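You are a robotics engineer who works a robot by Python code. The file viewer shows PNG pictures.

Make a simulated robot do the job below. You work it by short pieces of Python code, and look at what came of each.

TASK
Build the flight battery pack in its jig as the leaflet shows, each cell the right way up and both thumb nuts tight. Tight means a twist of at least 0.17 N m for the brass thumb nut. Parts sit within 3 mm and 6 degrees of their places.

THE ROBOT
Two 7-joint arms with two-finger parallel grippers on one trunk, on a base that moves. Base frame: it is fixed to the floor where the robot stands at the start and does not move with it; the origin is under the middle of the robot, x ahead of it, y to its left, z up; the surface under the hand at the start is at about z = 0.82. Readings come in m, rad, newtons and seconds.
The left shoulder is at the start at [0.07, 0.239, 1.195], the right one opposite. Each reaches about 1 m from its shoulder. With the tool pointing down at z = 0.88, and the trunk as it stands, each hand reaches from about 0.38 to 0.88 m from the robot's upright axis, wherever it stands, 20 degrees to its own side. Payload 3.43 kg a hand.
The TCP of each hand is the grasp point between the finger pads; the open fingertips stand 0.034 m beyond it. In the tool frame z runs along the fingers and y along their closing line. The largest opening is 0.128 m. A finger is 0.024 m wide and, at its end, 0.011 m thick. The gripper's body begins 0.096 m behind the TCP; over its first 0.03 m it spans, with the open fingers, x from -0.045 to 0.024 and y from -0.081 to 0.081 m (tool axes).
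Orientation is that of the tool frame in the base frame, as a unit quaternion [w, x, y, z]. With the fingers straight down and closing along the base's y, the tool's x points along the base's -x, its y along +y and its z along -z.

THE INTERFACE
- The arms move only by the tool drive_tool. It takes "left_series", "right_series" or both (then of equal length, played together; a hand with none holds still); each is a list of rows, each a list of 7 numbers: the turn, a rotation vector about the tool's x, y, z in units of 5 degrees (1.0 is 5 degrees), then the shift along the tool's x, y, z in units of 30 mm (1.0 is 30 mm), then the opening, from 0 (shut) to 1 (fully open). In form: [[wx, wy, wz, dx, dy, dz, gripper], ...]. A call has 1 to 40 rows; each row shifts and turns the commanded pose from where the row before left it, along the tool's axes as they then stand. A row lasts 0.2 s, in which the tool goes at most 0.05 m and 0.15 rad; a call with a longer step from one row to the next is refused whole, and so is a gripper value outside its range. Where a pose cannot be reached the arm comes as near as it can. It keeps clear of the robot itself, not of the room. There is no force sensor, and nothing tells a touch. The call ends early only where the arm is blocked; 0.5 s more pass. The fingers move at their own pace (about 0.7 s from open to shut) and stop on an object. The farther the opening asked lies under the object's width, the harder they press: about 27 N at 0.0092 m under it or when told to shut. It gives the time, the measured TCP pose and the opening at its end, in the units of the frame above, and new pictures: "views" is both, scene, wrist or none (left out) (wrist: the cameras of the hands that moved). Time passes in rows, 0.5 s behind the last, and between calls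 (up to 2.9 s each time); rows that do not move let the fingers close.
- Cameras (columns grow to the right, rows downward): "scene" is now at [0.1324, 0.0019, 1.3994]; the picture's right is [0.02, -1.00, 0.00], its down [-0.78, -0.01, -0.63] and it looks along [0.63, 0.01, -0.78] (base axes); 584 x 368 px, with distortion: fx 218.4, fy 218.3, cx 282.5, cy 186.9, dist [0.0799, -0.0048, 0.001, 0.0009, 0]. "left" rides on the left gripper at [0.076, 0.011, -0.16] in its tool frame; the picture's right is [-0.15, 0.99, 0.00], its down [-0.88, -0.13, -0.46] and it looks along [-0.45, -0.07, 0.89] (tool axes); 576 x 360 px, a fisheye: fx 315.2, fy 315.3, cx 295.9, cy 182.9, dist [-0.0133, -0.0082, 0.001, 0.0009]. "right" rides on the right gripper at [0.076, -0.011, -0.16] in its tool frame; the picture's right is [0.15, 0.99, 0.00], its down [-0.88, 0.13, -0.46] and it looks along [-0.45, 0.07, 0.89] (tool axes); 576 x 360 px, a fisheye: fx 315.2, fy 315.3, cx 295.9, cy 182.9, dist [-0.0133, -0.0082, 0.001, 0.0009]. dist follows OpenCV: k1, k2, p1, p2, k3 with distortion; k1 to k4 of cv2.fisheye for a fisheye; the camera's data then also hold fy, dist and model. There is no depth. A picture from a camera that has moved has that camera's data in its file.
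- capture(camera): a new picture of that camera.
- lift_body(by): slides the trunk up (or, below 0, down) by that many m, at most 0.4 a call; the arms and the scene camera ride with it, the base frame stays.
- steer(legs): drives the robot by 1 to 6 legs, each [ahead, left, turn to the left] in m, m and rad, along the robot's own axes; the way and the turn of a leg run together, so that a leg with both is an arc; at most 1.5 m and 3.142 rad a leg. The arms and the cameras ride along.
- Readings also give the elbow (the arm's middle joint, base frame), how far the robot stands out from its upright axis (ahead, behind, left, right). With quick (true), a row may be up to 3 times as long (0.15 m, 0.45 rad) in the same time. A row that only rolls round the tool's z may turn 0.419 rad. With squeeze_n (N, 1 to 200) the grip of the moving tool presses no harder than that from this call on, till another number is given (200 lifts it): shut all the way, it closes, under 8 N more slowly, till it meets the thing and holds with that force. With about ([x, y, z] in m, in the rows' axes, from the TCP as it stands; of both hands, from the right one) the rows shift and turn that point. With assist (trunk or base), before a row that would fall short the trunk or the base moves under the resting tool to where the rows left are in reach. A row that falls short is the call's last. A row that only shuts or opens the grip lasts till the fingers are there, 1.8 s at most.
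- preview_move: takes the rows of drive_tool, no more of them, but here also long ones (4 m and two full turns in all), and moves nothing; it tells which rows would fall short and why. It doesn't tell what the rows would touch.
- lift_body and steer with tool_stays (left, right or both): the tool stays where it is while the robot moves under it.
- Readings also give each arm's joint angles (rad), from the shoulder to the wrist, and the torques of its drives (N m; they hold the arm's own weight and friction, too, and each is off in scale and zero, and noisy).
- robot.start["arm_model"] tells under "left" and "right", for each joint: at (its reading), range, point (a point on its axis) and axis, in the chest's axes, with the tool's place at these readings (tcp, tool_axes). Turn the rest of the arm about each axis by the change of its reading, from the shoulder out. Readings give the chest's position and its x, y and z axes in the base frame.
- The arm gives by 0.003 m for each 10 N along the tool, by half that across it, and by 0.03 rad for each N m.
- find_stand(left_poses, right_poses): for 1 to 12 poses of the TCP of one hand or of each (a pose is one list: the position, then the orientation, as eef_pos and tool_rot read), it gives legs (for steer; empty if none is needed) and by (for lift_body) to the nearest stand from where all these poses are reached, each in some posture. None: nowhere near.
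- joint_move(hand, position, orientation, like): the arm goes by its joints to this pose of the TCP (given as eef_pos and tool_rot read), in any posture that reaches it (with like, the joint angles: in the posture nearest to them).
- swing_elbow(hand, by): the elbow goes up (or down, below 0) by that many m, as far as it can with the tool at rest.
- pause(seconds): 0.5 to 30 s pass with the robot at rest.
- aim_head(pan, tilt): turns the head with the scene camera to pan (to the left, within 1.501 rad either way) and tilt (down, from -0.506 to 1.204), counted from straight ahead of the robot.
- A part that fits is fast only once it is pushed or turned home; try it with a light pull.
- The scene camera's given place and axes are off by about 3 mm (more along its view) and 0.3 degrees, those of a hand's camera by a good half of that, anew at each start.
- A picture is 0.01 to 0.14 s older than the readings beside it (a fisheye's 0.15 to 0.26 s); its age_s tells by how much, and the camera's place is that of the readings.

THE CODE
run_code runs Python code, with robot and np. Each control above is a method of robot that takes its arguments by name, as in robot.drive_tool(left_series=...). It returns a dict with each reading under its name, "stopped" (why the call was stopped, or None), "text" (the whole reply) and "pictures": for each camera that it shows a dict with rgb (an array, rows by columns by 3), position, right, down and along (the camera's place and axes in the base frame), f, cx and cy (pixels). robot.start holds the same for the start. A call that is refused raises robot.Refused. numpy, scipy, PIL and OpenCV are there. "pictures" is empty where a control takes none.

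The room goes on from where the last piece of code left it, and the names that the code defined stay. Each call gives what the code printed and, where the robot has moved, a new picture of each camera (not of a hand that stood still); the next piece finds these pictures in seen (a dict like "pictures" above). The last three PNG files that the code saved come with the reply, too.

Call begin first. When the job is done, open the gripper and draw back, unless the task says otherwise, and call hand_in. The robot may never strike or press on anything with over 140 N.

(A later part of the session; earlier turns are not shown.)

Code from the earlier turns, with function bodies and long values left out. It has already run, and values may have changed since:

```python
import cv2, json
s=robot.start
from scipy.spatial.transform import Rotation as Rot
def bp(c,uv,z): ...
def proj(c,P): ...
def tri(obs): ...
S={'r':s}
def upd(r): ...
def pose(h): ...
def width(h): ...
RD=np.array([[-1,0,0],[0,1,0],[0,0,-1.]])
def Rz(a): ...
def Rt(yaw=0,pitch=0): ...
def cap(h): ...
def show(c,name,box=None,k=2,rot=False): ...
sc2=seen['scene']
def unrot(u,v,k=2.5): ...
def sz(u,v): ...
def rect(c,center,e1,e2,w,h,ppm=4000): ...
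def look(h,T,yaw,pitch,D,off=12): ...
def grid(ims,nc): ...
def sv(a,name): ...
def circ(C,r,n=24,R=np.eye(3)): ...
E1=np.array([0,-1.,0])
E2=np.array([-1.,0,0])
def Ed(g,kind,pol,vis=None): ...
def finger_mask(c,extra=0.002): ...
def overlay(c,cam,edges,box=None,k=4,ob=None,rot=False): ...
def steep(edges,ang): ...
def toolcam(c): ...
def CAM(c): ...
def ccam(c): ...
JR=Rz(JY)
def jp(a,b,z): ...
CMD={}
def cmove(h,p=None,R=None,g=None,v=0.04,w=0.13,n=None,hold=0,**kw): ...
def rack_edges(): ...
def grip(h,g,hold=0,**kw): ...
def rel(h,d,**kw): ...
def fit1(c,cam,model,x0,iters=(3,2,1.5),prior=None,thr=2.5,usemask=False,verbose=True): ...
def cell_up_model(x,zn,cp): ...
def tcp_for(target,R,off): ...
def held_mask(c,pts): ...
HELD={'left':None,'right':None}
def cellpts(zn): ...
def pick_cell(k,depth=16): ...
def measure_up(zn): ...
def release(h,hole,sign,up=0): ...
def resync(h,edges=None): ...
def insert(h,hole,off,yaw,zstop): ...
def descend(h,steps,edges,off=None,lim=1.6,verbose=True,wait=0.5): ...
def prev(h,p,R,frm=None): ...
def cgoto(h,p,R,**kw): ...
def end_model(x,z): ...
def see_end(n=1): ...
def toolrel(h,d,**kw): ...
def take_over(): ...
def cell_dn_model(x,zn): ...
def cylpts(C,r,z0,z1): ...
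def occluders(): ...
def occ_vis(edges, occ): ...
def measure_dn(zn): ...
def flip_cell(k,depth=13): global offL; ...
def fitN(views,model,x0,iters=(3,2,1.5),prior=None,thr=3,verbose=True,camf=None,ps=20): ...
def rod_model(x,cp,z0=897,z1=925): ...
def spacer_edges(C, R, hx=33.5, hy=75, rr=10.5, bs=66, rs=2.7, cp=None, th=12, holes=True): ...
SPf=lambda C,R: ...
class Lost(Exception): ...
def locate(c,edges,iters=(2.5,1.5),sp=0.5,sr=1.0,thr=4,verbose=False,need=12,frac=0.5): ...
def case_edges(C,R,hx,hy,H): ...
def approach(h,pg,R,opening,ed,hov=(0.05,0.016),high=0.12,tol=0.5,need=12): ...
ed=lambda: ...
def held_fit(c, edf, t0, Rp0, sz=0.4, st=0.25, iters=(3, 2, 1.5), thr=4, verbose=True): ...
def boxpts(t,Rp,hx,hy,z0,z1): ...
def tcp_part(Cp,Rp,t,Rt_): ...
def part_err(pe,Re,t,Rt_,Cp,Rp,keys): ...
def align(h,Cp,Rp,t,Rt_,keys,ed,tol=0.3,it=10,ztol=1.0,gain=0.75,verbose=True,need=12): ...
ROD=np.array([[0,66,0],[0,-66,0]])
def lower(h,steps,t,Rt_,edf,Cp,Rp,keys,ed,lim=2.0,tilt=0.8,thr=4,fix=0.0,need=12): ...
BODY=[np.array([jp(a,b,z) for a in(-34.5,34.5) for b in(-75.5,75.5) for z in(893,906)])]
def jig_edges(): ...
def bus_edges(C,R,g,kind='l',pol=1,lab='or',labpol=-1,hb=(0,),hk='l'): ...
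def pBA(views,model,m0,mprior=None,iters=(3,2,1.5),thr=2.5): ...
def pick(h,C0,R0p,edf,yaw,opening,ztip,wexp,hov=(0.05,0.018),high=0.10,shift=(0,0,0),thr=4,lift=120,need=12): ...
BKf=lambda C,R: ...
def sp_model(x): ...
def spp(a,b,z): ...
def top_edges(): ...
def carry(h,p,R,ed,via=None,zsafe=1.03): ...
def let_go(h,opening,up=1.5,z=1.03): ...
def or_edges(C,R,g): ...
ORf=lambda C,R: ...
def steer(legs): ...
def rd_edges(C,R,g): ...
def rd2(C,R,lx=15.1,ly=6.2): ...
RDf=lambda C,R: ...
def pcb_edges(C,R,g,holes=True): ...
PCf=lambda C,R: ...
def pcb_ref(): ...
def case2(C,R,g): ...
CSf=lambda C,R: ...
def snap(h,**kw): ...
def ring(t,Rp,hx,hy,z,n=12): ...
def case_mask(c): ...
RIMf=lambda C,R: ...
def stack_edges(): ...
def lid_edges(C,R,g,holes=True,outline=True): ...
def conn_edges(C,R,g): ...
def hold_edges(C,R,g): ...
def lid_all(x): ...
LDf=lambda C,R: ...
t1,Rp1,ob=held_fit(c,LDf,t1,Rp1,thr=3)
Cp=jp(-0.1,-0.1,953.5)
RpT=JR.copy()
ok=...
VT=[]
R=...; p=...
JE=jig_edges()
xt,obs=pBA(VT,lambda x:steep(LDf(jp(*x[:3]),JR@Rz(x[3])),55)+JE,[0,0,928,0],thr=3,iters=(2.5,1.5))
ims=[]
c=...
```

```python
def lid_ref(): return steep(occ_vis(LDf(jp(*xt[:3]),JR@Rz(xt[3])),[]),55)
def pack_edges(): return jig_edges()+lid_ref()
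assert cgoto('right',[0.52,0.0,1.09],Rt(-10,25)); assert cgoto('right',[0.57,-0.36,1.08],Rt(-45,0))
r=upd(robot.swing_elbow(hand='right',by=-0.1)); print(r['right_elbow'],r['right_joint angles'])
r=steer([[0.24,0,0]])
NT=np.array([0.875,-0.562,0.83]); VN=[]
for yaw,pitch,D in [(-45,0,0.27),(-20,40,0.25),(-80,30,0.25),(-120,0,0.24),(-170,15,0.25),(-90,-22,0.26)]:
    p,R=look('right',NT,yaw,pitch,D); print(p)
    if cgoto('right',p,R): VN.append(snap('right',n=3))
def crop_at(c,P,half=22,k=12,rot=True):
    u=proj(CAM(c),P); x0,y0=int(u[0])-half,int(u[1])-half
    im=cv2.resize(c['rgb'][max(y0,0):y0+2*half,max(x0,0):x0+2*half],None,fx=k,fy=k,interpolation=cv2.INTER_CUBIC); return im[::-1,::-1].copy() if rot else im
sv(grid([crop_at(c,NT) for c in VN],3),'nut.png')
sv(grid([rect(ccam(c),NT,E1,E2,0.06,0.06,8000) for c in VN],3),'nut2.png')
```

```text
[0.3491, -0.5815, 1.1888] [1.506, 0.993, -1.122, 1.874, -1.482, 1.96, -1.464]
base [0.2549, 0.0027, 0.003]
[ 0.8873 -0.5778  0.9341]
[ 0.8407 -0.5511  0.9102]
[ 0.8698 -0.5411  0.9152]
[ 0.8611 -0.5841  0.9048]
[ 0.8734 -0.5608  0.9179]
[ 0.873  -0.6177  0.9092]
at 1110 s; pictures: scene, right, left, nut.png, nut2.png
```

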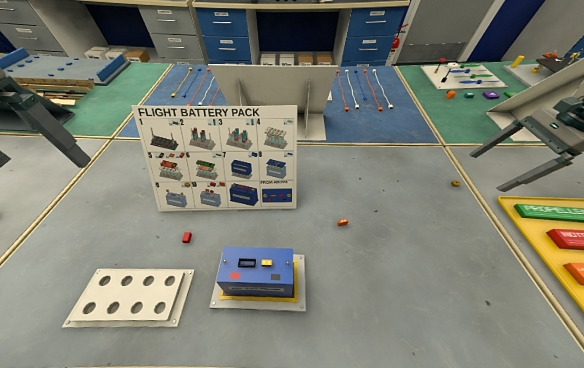

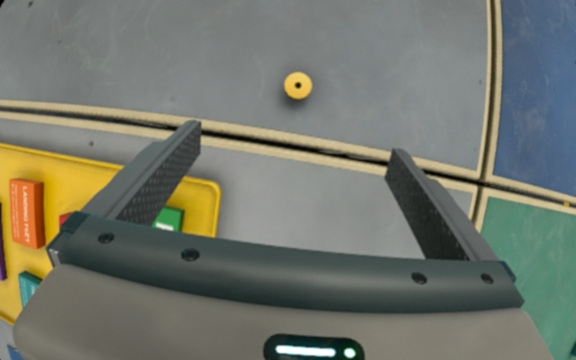

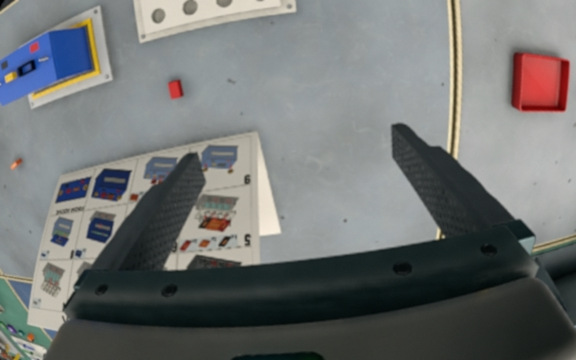

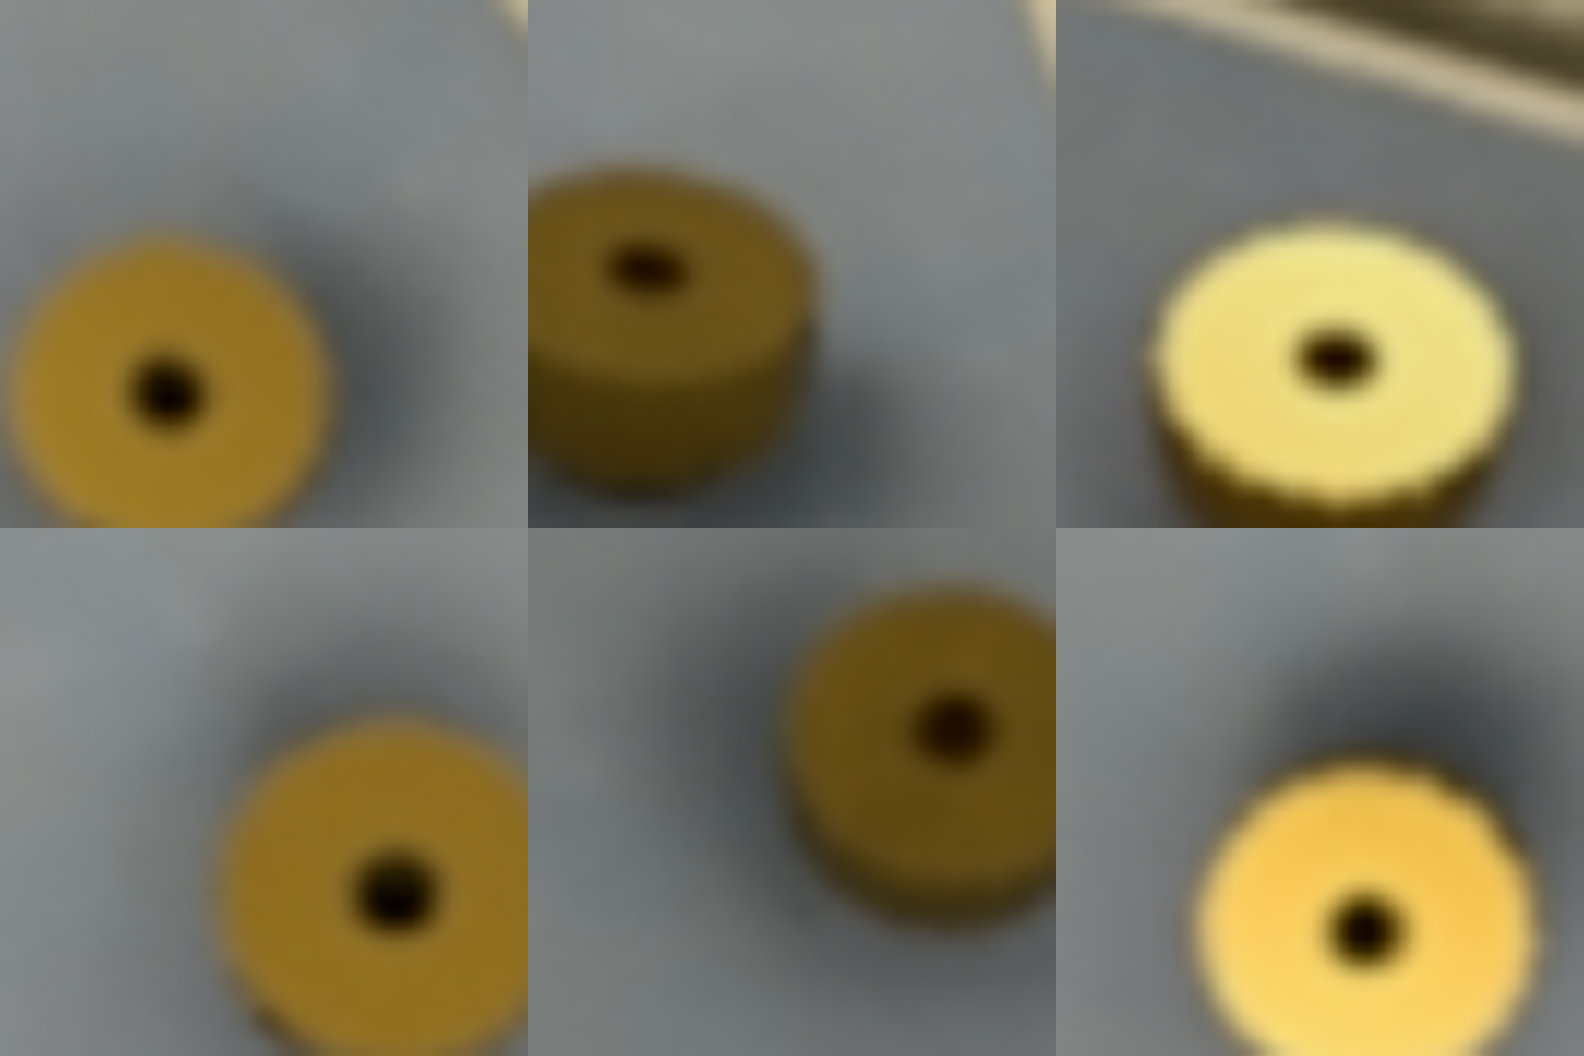

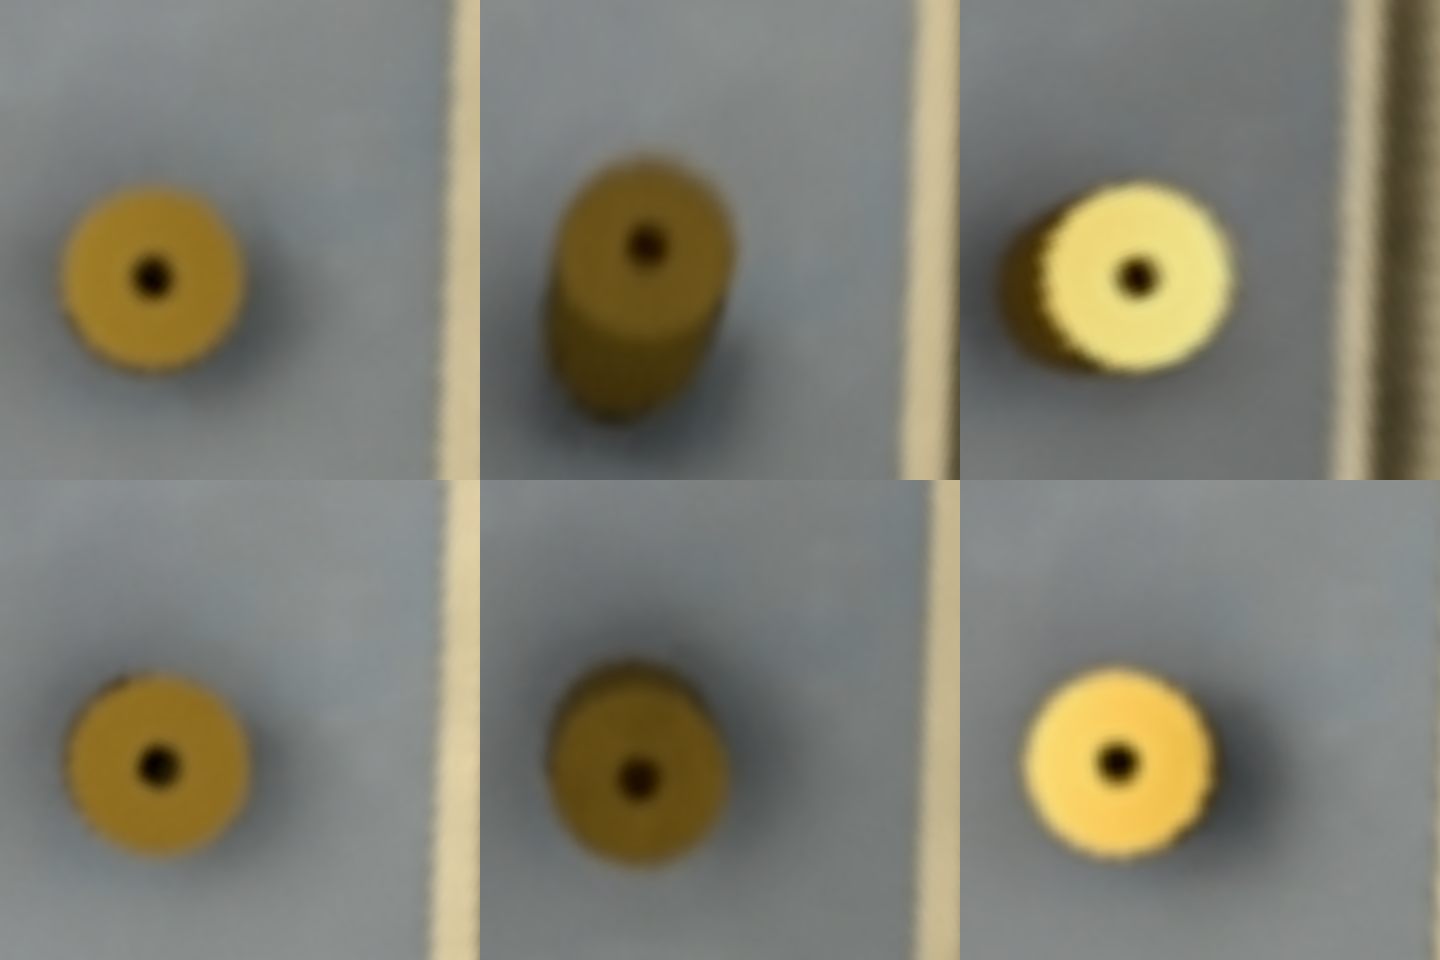

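```python
def nut_edges(C,R=np.eye(3),r=11,rh=2.5,full=False):
    out=[Ed(circ(C,rh*1e-3,16,R),'r',1)]
    e=Ed(circ(C,r*1e-3,28,R),'y',-1); P,O=e['P'],e['O']
    e['vis']=lambda cp:((cp-P)*O).sum(1)/np.linalg.norm(cp-P,axis=1)<0.03
    return out+[e]
xn,obs=pBA(VN,lambda x:nut_edges(x[:3]*1e-3,r=x[3],rh=x[4]),[870.5,-552,834,11,2.5],thr=2.5)
p,R=look('right',xn[:3]*1e-3-[0,0,0.005],-60,52,0.25,off=16); p[2]=max(p[2],0.895); print(p)
assert cgoto('right',[0.85,-0.55,0.96],Rt(-60,20)); 
if cgoto('right',p,R):
    c=snap('right',n=4); locate(c,nut_edges(xn[:3]*1e-3,r=xn[3],rh=xn[4]),thr=2,verbose=True,frac=0.3)
    d=xn[:3]*1e-3-CAM(c)['position']; d[2]=0; d/=np.linalg.norm(d); e1=np.cross(d,[0,0,1.])
    im=rect(ccam(c),np.r_[xn[:2]*1e-3,0.828],e1,np.array([0,0,-1.]),0.04,0.04,20000); im=np.clip(im.astype(float)*1.8,0,255).astype(np.uint8)
    for z in range(812,846,2):
        y=int((848-z)*20); cv2.line(im,(0,y),(30,y),(0,255,0),1); cv2.putText(im,str(z),(32,y+4),0,0.5,(0,255,0),1)
    sv(im,'nut3.png'); print(CAM(c)['position'])
```

```text
m [ 869.58 -551.59  833.4    10.87    2.3 ]
sd [0.26 0.26 0.53 0.08 0.06]
med [0.11, 0.3, 0.21, 0.07, 0.18, 0.21] [34, 31, 31, 34, 31, 33]
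[ 0.8388 -0.5013  0.895 ]
 locate [-0.11  0.02 -0.1   0.07  0.08 -0.07] 30 of 30 med 0.18
[ 0.742  -0.3571  0.9372]
at 1114 s; pictures: scene, right, nut3.png
```

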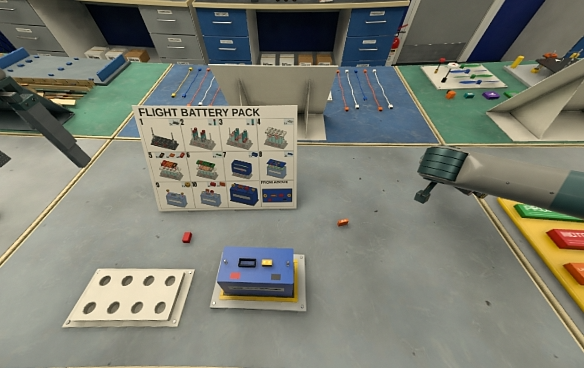

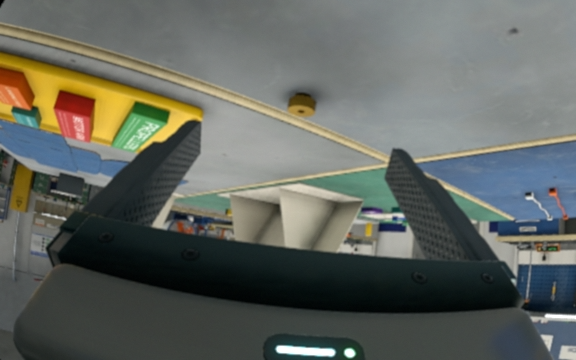

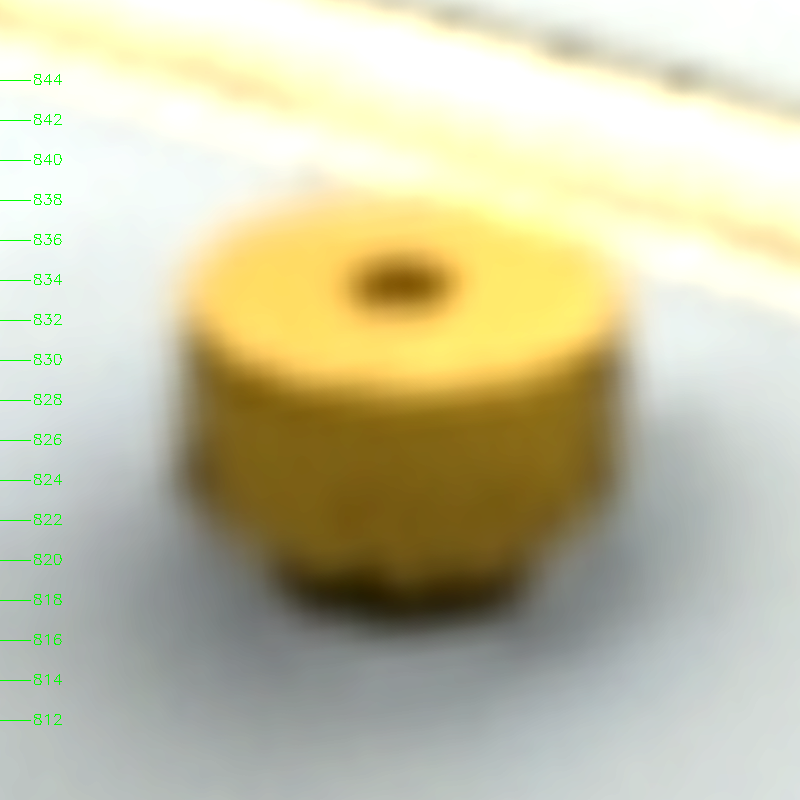

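```python
NTf=lambda C,R:nut_edges(C,R,r=xn[3],rh=xn[4])
assert cgoto('right',[0.85,-0.55,0.96],Rt(-60,20),g=44/128)
def pick_nut(h,C0,yaw,depth=9.0,hov=(0.05,0.02),high=0.09):
    R=Rt(yaw,0); pg=np.array([C0[0],C0[1],C0[2]-depth*1e-3+0.034]); ed=lambda:NTf(C0,np.eye(3))
    c,pe,Re=approach(h,pg,R,44,ed,hov=hov,high=high,tol=0.4)
    for i in range(6):
        t0=(C0-pe)@Re; print(' nut in tool',np.round(t0*1e3,2))
        if abs(t0[0])<0.00035 and abs(t0[1])<0.001 and abs(t0[2]-(0.034-depth*1e-3))<0.001: break
        cmove(h,CMD[h][0]+0.7*(pg-pe)); c=snap(h); pe,Re=locate(c,ed())
    w=grip(h,0,hold=3); print(' w',w); assert 0.019<w<0.023
    rel(h,(0,0,15),v=0.006); rel(h,(0,0,70),v=0.03)
    c=snap(h,n=3); cc=dict(c); finger_mask(cc,extra=0)
    x,ob=fit1(cc,toolcam(c),lambda x:NTf(np.array([x[0],x[1],t0[2]*1e3])*1e-3,np.eye(3)),[0,0],usemask=True)
    return np.array([x[0]*1e-3,x[1]*1e-3,t0[2]]),c,ob
resync('right')
tNR,c,ob=pick_nut('right',np.r_[xn[:2]*1e-3,0.8336],-60)
sv(overlay(c,toolcam(c),NTf(tNR,np.eye(3)),k=14,ob=ob),'nut4.png'); print(tNR)
```

```text
hover 0.05 err [1.25 0.97 0.16] [ 0.05 -0.23  0.12] d [ 0.4  0.2 -0.   0.2 -0.3  0.1] n 33
 hover 0.02 err [ 0.11 -0.03  0.03] [0.19 0.03 0.17] d [ 0.3  0.1 -0.   0.1 -0.2  0.1] n 33
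 down err [-0.09  0.09 -0.66] [0.17 0.11 0.19]
 nut in tool [-0.21  0.04 24.34]
 w 0.0209
 fit [-0.2 -0.1] n 26 / 44 med 0.23
[-0.0002 -0.0001  0.0243]
at 1130 s; pictures: scene, right, nut4.png
```

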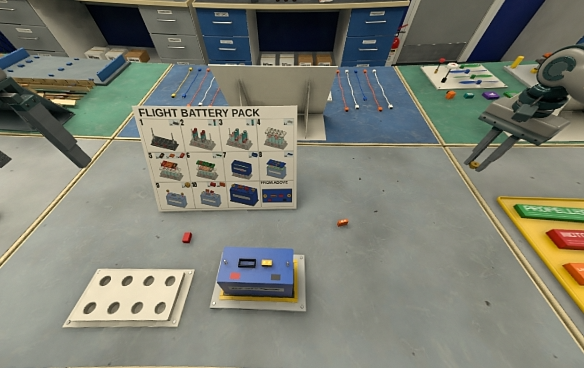

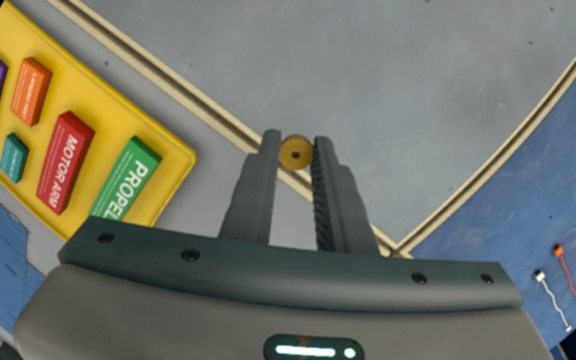

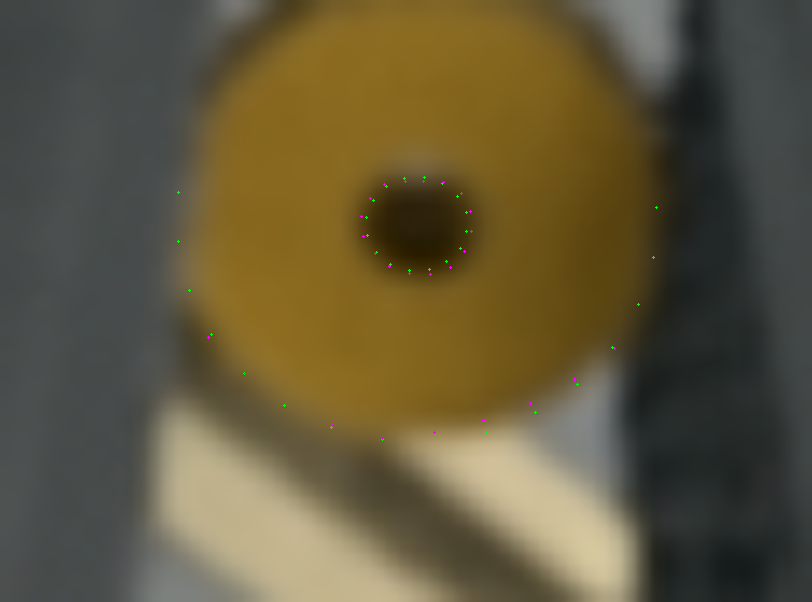

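```python
HELD['right']=[[12.5*np.cos(a),12.5*np.sin(a),z] for a in np.arange(0,6.28,0.4) for z in(23,39)]
assert cgoto('right',[0.68,-0.5,1.08],Rt(-45,0))
r=steer([[0.075,0.2,0]]); print(r['text'])
assert cgoto('left',[0.9,0.58,1.05],Rt(30,10))
c=snap('left'); show(c,'n2.png',k=2.5,rot=True); print(S['r']['left_elbow'])
```

```text
base [0.3295, 0.202, 0.003]
clock: 1133.4
left_eef_pos: [0.782, 0.6523, 1.1177]
left_tool_rot: [-0.001, 0.001, 1.0, -0.003]
left_gripper_width: 0.1281
left_joint angles: [1.808, 1.326, -1.374, 2.044, -1.309, 1.916, -2.375]
left_joint torques: [11.96, -4.65, 8.39, 0.29, 0.1, -0.23, 0.16]
left_elbow: [0.5313, 0.8472, 1.2316]
right_eef_pos: [0.7539, -0.2996, 1.0796]
right_tool_rot: [0.001, 0.386, 0.923, -0.004]
right_gripper_width: 0.0209
right_joint angles: [1.389, 1.459, -1.011, 2.077, -1.405, 1.913, -1.709]
right_joint torques: [12.93, 6.85, 7.23, -1.97, -0.16, 0.24, 0.21]
right_elbow: [0.4773, -0.4641, 1.1994]
trunk travel left (down, up): [-0.675, 0.265]
robot x, y, heading: [0.3295, 0.202, 0.003]
stands out: [0.507, 0.299, 0.724, 0.736]
chest position: [0.3351, 0.2014, 1.195]
chest axes: [[1.0, -0.0004, -0.003], [0.0004, 1.0, -0.0009], [0.003, 0.0009, 1.0]]
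head pan, tilt: [-0.002, 0.887]
[0.6311, 0.8032, 1.2207]
at 1137 s; pictures: scene, right, left, n2.png
```

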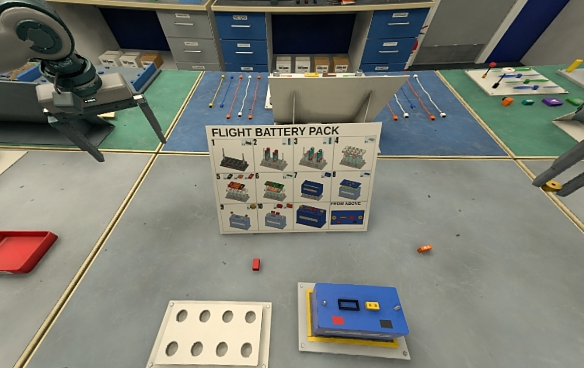

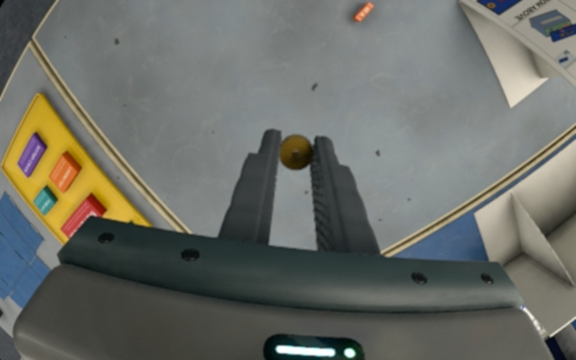

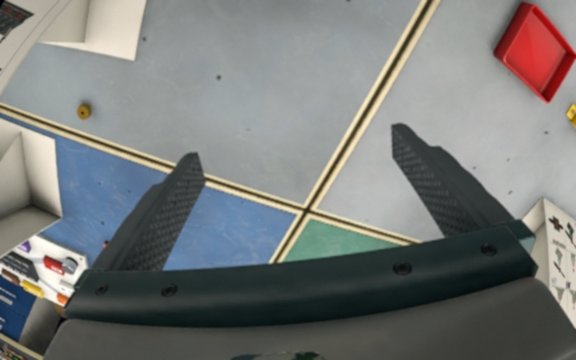

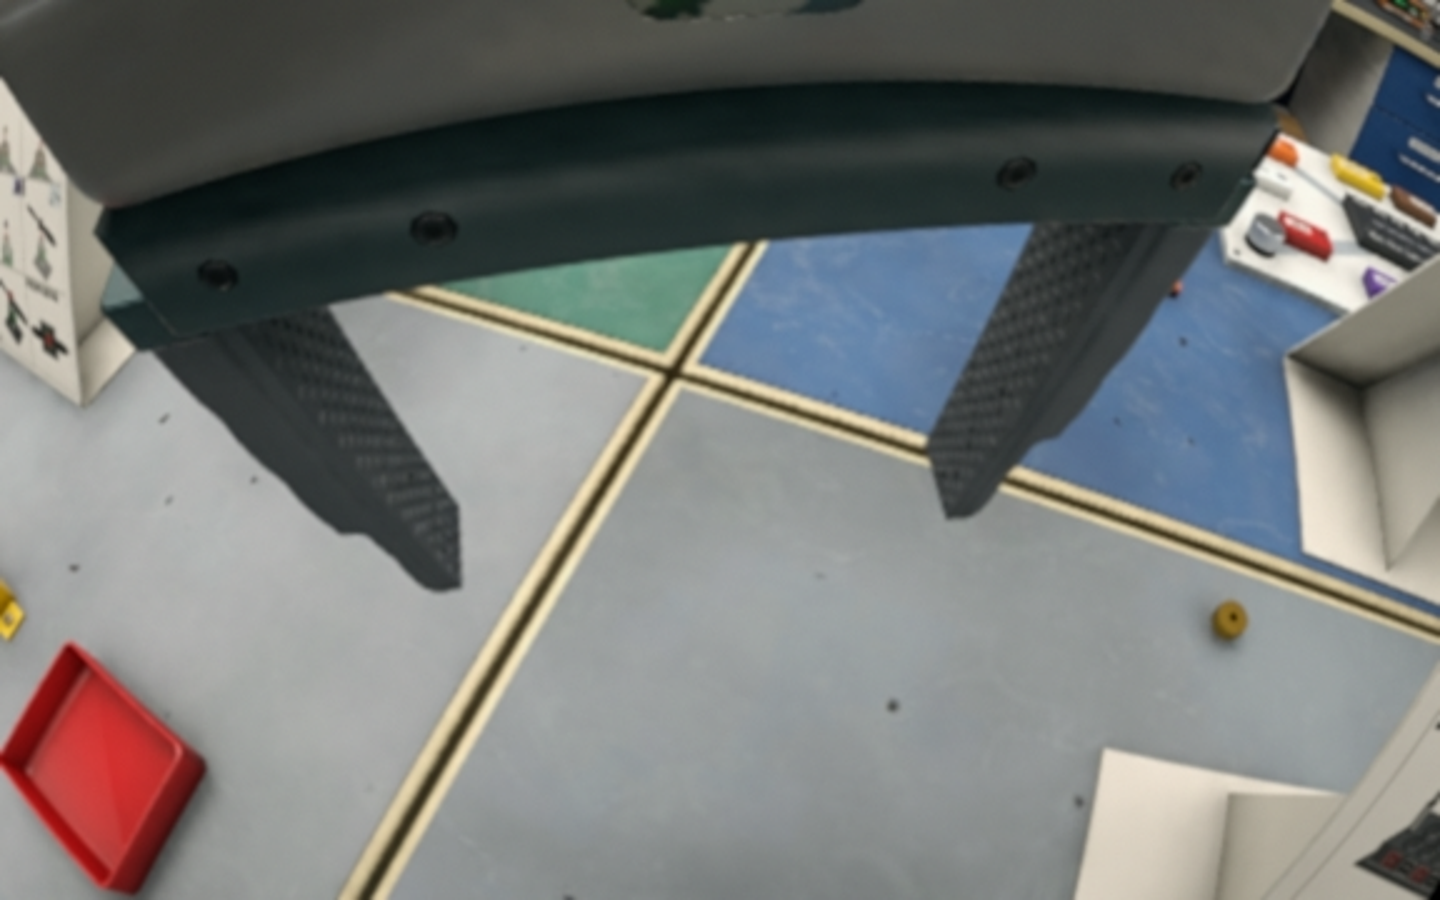

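```python
cc=ccam(c)
for nm,uv,z in [('nut',(1232,617),0.8337),('base corner',(1103,750),0.823),('gusset',(1230,795),0.823),('far base',(1305,550),0.823),('far bottom',(1288,357),0.823)]:
    print(nm,bp(cc,unrot(*uv),z))
sn=seen['scene']; s0=sc2
print('top left',tri([(sn,(206,125)),(s0,sz(32,92))])); print('top right',tri([(sn,(377,122.5)),(s0,sz(1328,85))]))
print('far top left',tri([(sn,(269,78)),(s['pictures']['scene'],(227,34))]),'far top right',tri([(sn,(410,75.5)),(s['pictures']['scene'],(333,36))]))
```

```text
nut [1.0453 0.3176 0.8337]
base corner [0.9521 0.3873 0.823 ]
gusset [0.9437 0.303  0.823 ]
far base [1.1192 0.2481 0.823 ]
far bottom [1.3091 0.2388 0.823 ]
top left (array([0.9135, 0.389 , 1.0781]), [array([-2.1,  1.3]), array([ 1.6, -0.9])])
top right (array([ 0.9261, -0.0323,  1.0802]), [array([ 0.5, -0.6]), array([-0.3,  0.5])])
far top left (array([1.1495, 0.2388, 1.0849]), [array([ 0.3, -0.5]), array([-0.2,  0.4])]) far top right (array([ 1.1341, -0.1739,  1.0885]), [array([-0.3,  0.5]), array([ 0.2, -0.4])])
at 1137 s; pictures: none, as the robot has not moved
```

```python
TLc,TRc,BLc=np.array([0.905,0.392,1.085]),np.array([0.926,-0.035,1.085]),np.array([0.757,0.385,0.82])
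LPts=np.r_[[TLc+(TRc-TLc)*t for t in np.linspace(0,1,60)],[TLc+(BLc-TLc)*t for t in np.linspace(0,1,40)]]
def arm_clear(h='left'):
    p,R=pose(h); w=p-0.236*R[:,2]; e=np.array(S['r'][h+'_elbow']); d=e-w
    t=np.clip((LPts-w)@d/(d@d),0,1); return np.linalg.norm(w+t[:,None]*d-LPts,axis=1).min()
upd(robot.lift_body(by=0.08)); resync('left'); resync('right')
N2=np.array([1.0453,0.3176,0.8337])
assert cgoto('left',[0.95,0.56,1.08],Rt(110,0),g=44/128); assert cgoto('left',[1.03,0.52,1.05],Rt(195,0)); print(arm_clear(),S['r']['left_elbow'])
VN2=[snap('left')]
assert cgoto('left',[1.04,0.42,1.0],Rt(195,0),v=0.025); print(arm_clear(),S['r']['left_elbow']); VN2.append(snap('left'))
assert cgoto('left',[1.045,0.318,0.98],Rt(195,0),v=0.02); print(arm_clear(),S['r']['left_elbow']); VN2.append(snap('left'))
xn2,obs=pBA(VN2[1:]+[c],lambda x:NTf(x[:3]*1e-3,np.eye(3)),N2*1e3,mprior=lambda m:[(m[2]-833.6)/0.4],thr=2.5,iters=(4,2.5,1.5))
```

```text
0.26502587081230605 [0.7437, 0.7036, 1.2753]
0.18847412912785638 [0.7779, 0.6415, 1.2466]
0.1469431964064546 [0.8088, 0.5652, 1.2318]
m [1045.61  317.35  833.56]
sd [0.41 0.41 0.37]
med [0.13, 0.22, 0.23] [32, 32, 31]
at 1151 s; pictures: scene, right, left
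```

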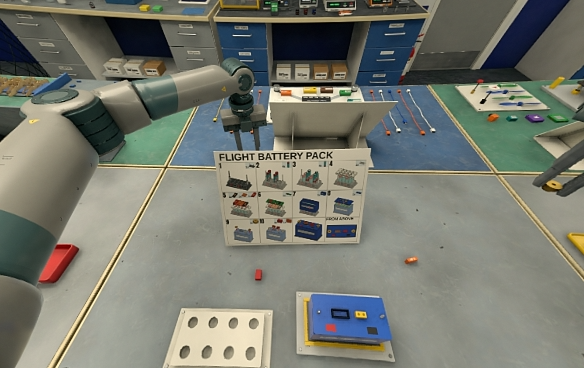

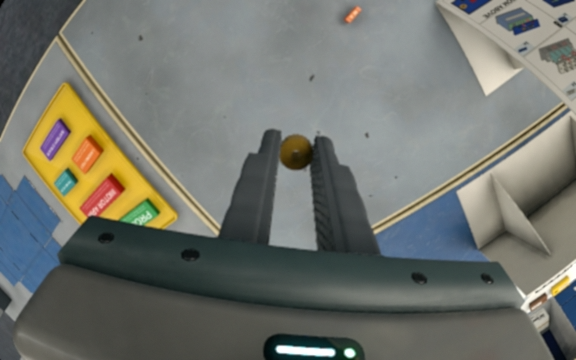

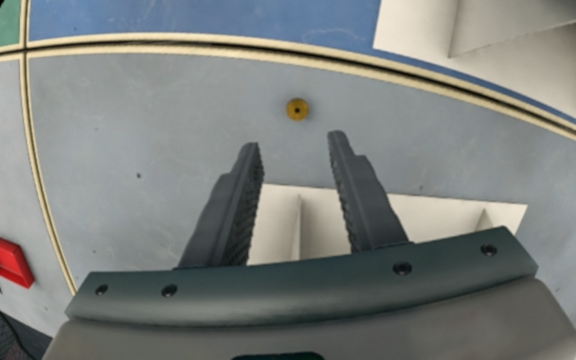

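```python
r=upd(robot.swing_elbow(hand='left',by=0.12)); print(r['left_elbow'],arm_clear()); resync('left')
for z in(0.94,0.905):
    assert cgoto('left',[1.0456,0.3174,z],Rt(195,0),v=0.015); print(z,arm_clear(),S['r']['left_elbow'])
show(cap('scene'),'n3.png',(100,40,340,220),5)
```

```text
[0.8147, 0.5278, 1.3532] 0.18378740953435838
0.94 0.15213038255487532 [0.8198, 0.5267, 1.327]
0.905 0.12480070699787325 [0.8208, 0.5267, 1.2941]
at 1155 s; pictures: scene, left, n3.png
```

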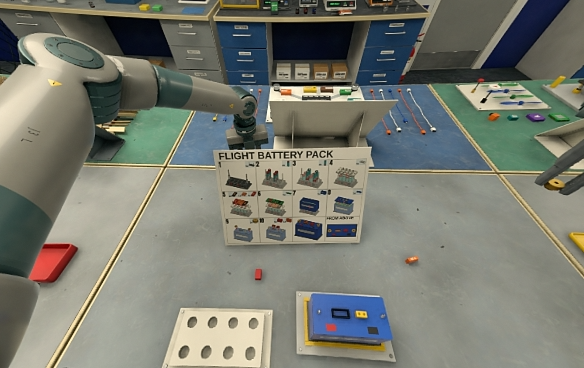

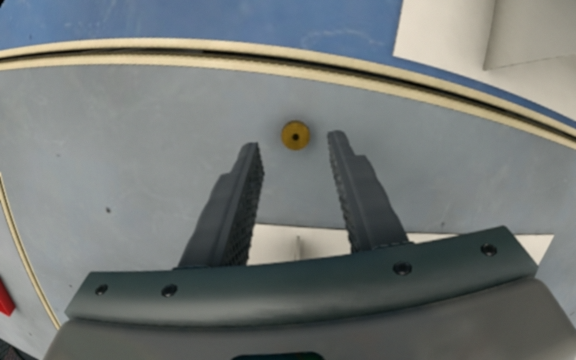

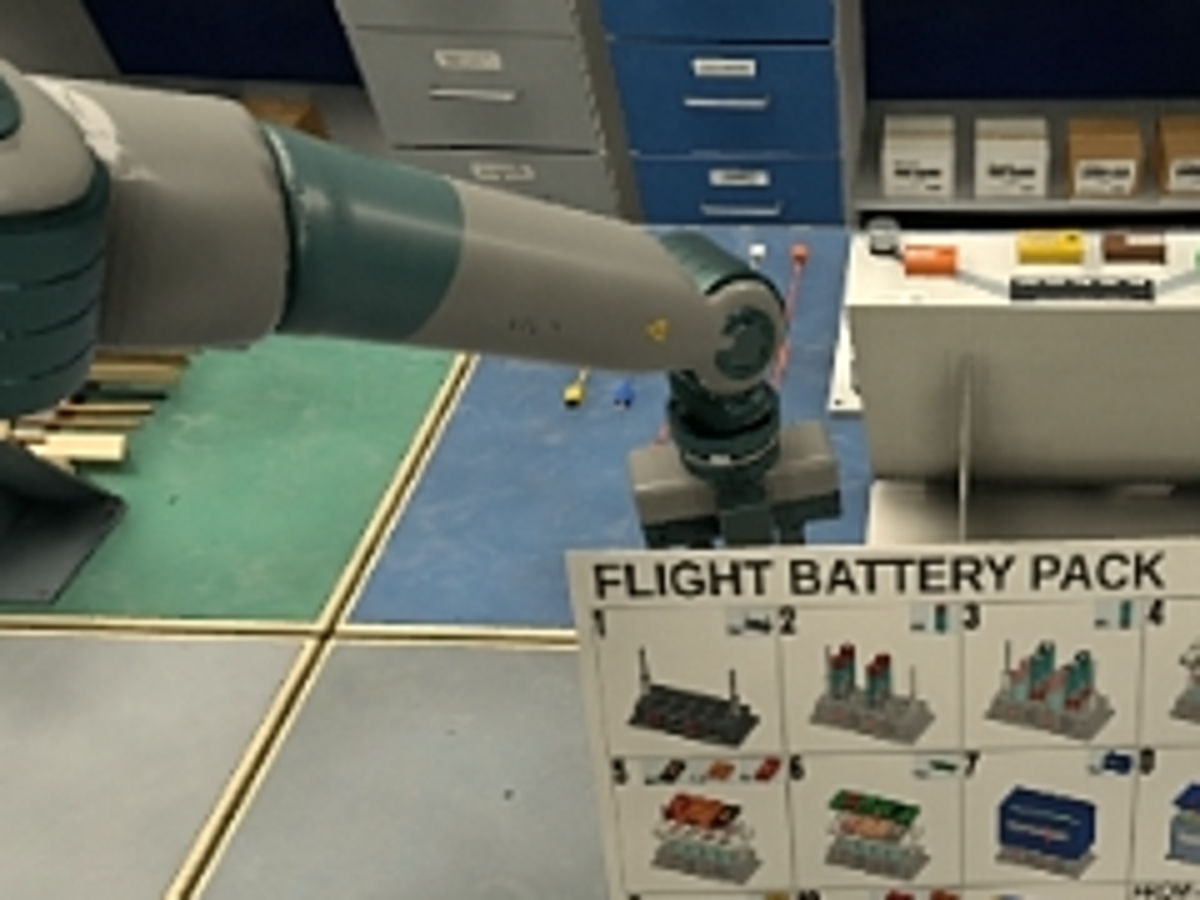

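```python
r=upd(robot.swing_elbow(hand='left',by=0.04)); print(r['left_elbow'],arm_clear()); resync('left')
tNL,c,ob=pick_nut('left',xn2*1e-3,195,hov=(0.04,0.018),high=0.05)
sv(overlay(c,toolcam(c),NTf(tNL,np.eye(3)),k=14,ob=ob),'nut5.png'); print(tNL,arm_clear())
HELD['left']=HELD['right']
assert cgoto('left',[1.04,0.34,1.02],Rt(195,0),v=0.025); assert cgoto('left',[1.03,0.54,1.06],Rt(195,0),v=0.03); assert cgoto('left',[0.82,0.62,1.12],Rt(90,0))
upd(robot.lift_body(by=-0.08))
r=steer([[-0.1,-0.2,0],[-0.21,0,0]]); print(width('left'),width('right'),r['text'])
```

```text
[0.8216, 0.4932, 1.3349] 0.13207371845594634
 hover 0.04 err [-0.7  -0.23  0.37] [-0.15 -0.19 -0.21] d [-0.9  0.1  0.4  0.1  1.  -0.1] n 32
 hover 0.018 err [-0.1   0.06  0.02] [ 0.01  0.03 -0.31] d [-0.6  0.2  0.3  0.2  0.6 -0.1] n 32
 down err [-0.22  0.28 -0.89] [ 0.1  -0.23  0.12]
 nut in tool [ 0.04  0.35 24.11]
 w 0.0206
 fit [-0.62 -0.76] n 19 / 44 med 0.19
[-0.0006 -0.0008  0.0241] 0.15442137681138768
base [0.0256, -0.0003, 0.002]
0.0206 0.0209 clock: 1183.6
left_eef_pos: [0.5064, 0.4192, 1.041]
left_tool_rot: [-0.004, 0.71, -0.704, 0.002]
left_gripper_width: 0.0206
left_joint angles: [2.162, 1.232, -2.061, 2.068, -1.381, 1.539, -0.777]
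left_joint torques: [12.79, -12.13, 8.22, -0.73, -0.12, -0.26, 0.05]
left_elbow: [0.2436, 0.6353, 1.2764]
right_eef_pos: [0.4441, -0.5018, 1.0801]
right_tool_rot: [0.003, 0.386, 0.922, -0.002]
right_gripper_width: 0.0209
right_joint angles: [1.419, 1.466, -1.047, 2.08, -1.405, 1.901, -1.71]
right_joint torques: [11.76, 4.73, 7.65, -3.57, -0.42, 0.2, 0.18]
right_elbow: [0.1688, -0.6629, 1.2023]
trunk travel left (down, up): [-0.677, 0.263]
robot x, y, heading: [0.0256, -0.0003, 0.002]
stands out: [0.548, 0.299, 0.714, 0.738]
chest position: [0.0247, -0.0003, 1.1974]
chest axes: [[1.0, 0.0009, -0.0015], [-0.0009, 1.0, 0.0002], [0.0015, -0.0002, 1.0]]
head pan, tilt: [-0.002, 0.887]
at 1185 s; pictures: scene, right, left, nut5.png
```

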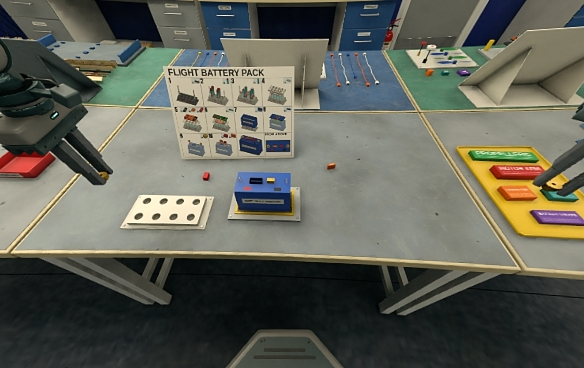

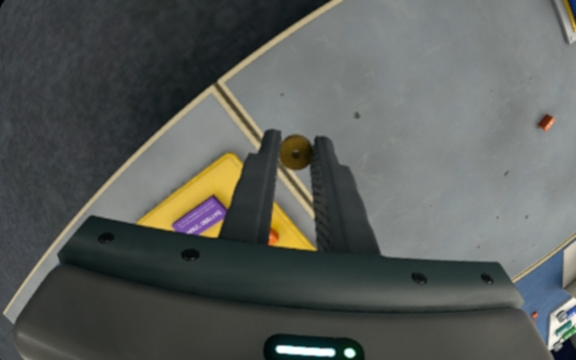

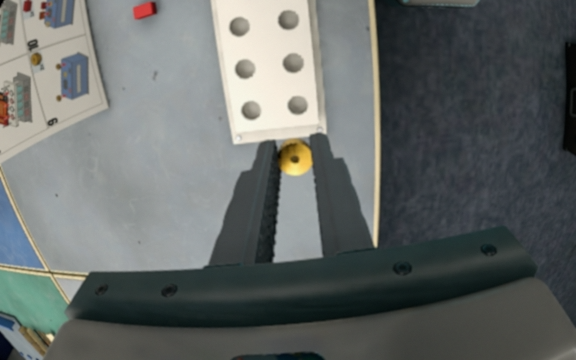

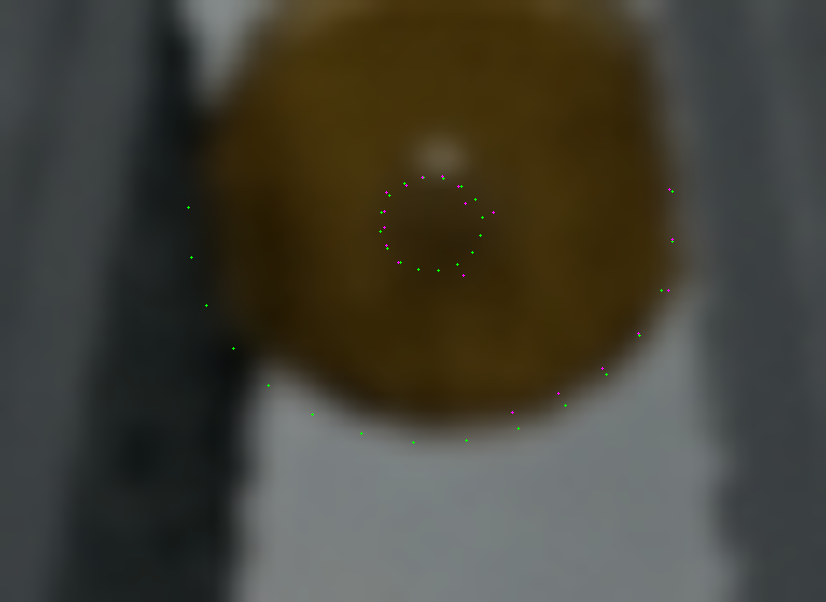

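```python
def see_nut(h,z,n=3,x0=(0,0),verbose=True):
    c=snap(h,n=n); cc=dict(c); finger_mask(cc,extra=0)
    x,ob=fit1(cc,toolcam(c),lambda x:NTf(np.array([x[0],x[1],z*1e3])*1e-3,np.eye(3)),list(x0),usemask=True,verbose=verbose)
    return np.array([x[0]*1e-3,x[1]*1e-3,z]),c,ob
t,c,ob=see_nut('left',tNL[2]); tNL=t
assert cgoto('right',[0.55,-0.25,1.06],Rt(-20,0))
t,c,ob=see_nut('right',tNR[2])
RODP={'right':jp(-0.1,-65.9,0),'left':jp(-0.1,65.8,0)}
R=Rt(20,0); Cp=RODP['right']+[0,0,0.9615]; RpT=R.copy(); I3=np.eye(3)
p,R=tcp_part(Cp,RpT,tNR,I3)
carry('right',p,R,pack_edges)
t,c,ob=see_nut('right',tNR[2]); print(S['r']['right_joint angles'])
sv(overlay(c,toolcam(c),NTf(t,I3),k=8,ob=ob,box=(240,100,350,200)),'nut5.png')
```

```text
fit [-0.53  0.16] n 25 / 44 med 0.21
 fit [ 0.38 -0.52] n 14 / 44 med 0.27
 locate [ 0.21  0.44 -0.42  0.44 -0.22 -0.25] 142 of 149 med 0.09
 locate [-0.4  -0.09 -0.44 -0.05  0.38  0.11] 132 of 135 med 0.11
 fit [-0.34  0.06] n 26 / 44 med 0.15
[1.557, 0.323, -1.47, 1.857, -1.56, 1.66, -1.958]
at 1195 s; pictures: scene, right, nut5.png
```

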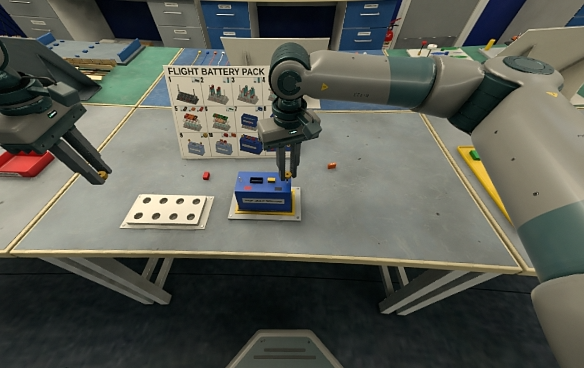

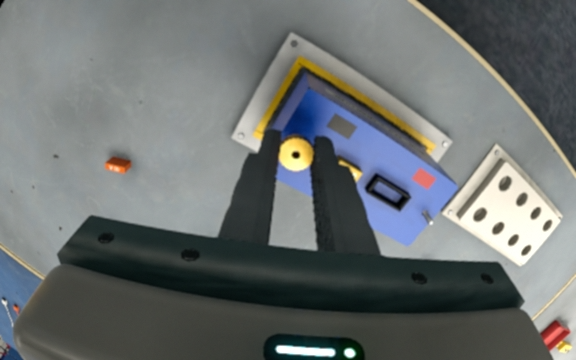

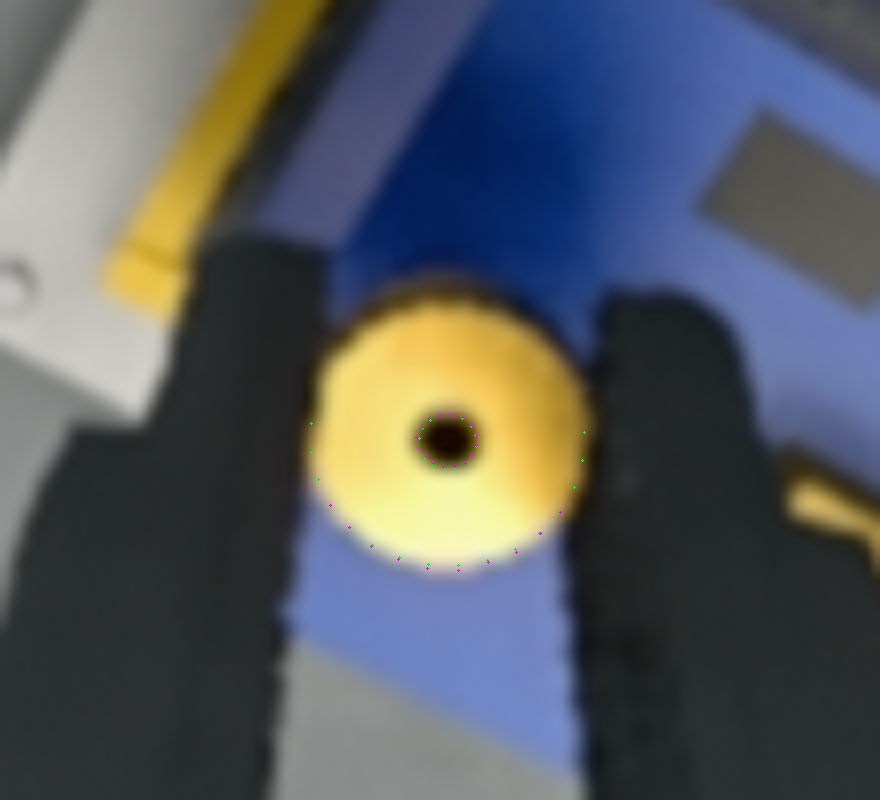

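```python
tNR=np.array([-0.0003,0.00005,tNR[2]])
R=Rt(60,0); RpT=R.copy(); p,R=tcp_part(Cp,RpT,tNR,I3); assert cgoto('right',p,R)
KN=np.array([[0,0,14]])
good,c,pe,Re,E=align('right',Cp,RpT,tNR,I3,KN,pack_edges,tol=0.3,it=8,verbose=2); print(S['r']['right_joint angles'])
ok,c,pe,Re=lower('right',[2,1.5,1.5,1.5,1.5,1.5,1.5,1.5],tNR,I3,None,Cp,RpT,KN,pack_edges,lim=1.8,fix=0.5)
t,c,ob=see_nut('right',tNR[2]); show(c,'nut6.png',(230,90,360,210),7)
```

```text
align 0 [[-0.38, -0.48, 0.8]] n 41 d [-0.  -0.2 -0.1 -0.3  0.2 -0. ]
  align 1 [[-0.37, -0.45, 0.76]] n 41 d [-0.  -0.2 -0.1 -0.3  0.2 -0. ]
  align 2 [[-0.15, 0.47, -0.61]] n 43 d [-0.1 -0.   0.   0.   0.2  0.1]
  align 3 [[0.17, 0.38, -0.47]] n 42 d [ 0.3  0.3  0.1  0.4 -0.2  0.1]
  align 4 [[0.28, -0.62, -0.16]] n 41 d [-0.1  0.3  0.   0.4  0.3  0.2]
  align 5 [[-0.45, -0.28, -0.03]] n 44 d [ 0.1  0.7 -0.1  0.9 -0.1  0.2]
  align 6 [[-0.09, -0.29, 0.35]] n 41 d [ 0.   0.5 -0.1  0.6  0.1 -0. ]
  align 7 [[-0.07, 0.81, -0.18]] n 41 d [ 0.4 -0.2  0.  -0.2 -0.3 -0.1]
  align 8 [[0.19, -0.1, 0.6]] n 41 d [ 0.6  0.2 -0.2  0.2 -0.6 -0.1]
[1.548, 0.319, -1.471, 1.855, -1.569, 1.665, -2.658]
  down 2 lag z -0.3 z 959.8 xy [[0.35, -0.23]] slip [0. 0. 0.] tilt [0. 0. 0.] w 0.0209
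  down 1.5 lag z -0.7 z 957.9 xy [[0.32, -0.05]] slip [0. 0. 0.] tilt [0. 0. 0.] w 0.0209
  down 1.5 lag z -0.5 z 956.6 xy [[0.55, -0.29]] slip [0. 0. 0.] tilt [0. 0. 0.] w 0.0209
  down 1.5 lag z -0.4 z 955.2 xy [[-0.13, -0.19]] slip [0. 0. 0.] tilt [0. 0. 0.] w 0.0209
  down 1.5 lag z -1.2 z 952.9 xy [[-0.06, 0.5]] slip [0. 0. 0.] tilt [0. 0. 0.] w 0.0209
  down 1.5 lag z -0.3 z 952.3 xy [[0.03, 0.33]] slip [0. 0. 0.] tilt [0. 0. 0.] w 0.0209
  down 1.5 lag z -0.3 z 950.8 xy [[0.14, -0.45]] slip [0. 0. 0.] tilt [0. 0. 0.] w 0.0209
  down 1.5 lag z -0.1 z 949.5 xy [[0.29, -0.47]] slip [0. 0. 0.] tilt [0. 0. 0.] w 0.0209
 fit [-0.35  0.08] n 25 / 44 med 0.29
at 1214 s; pictures: scene, right, nut6.png
```

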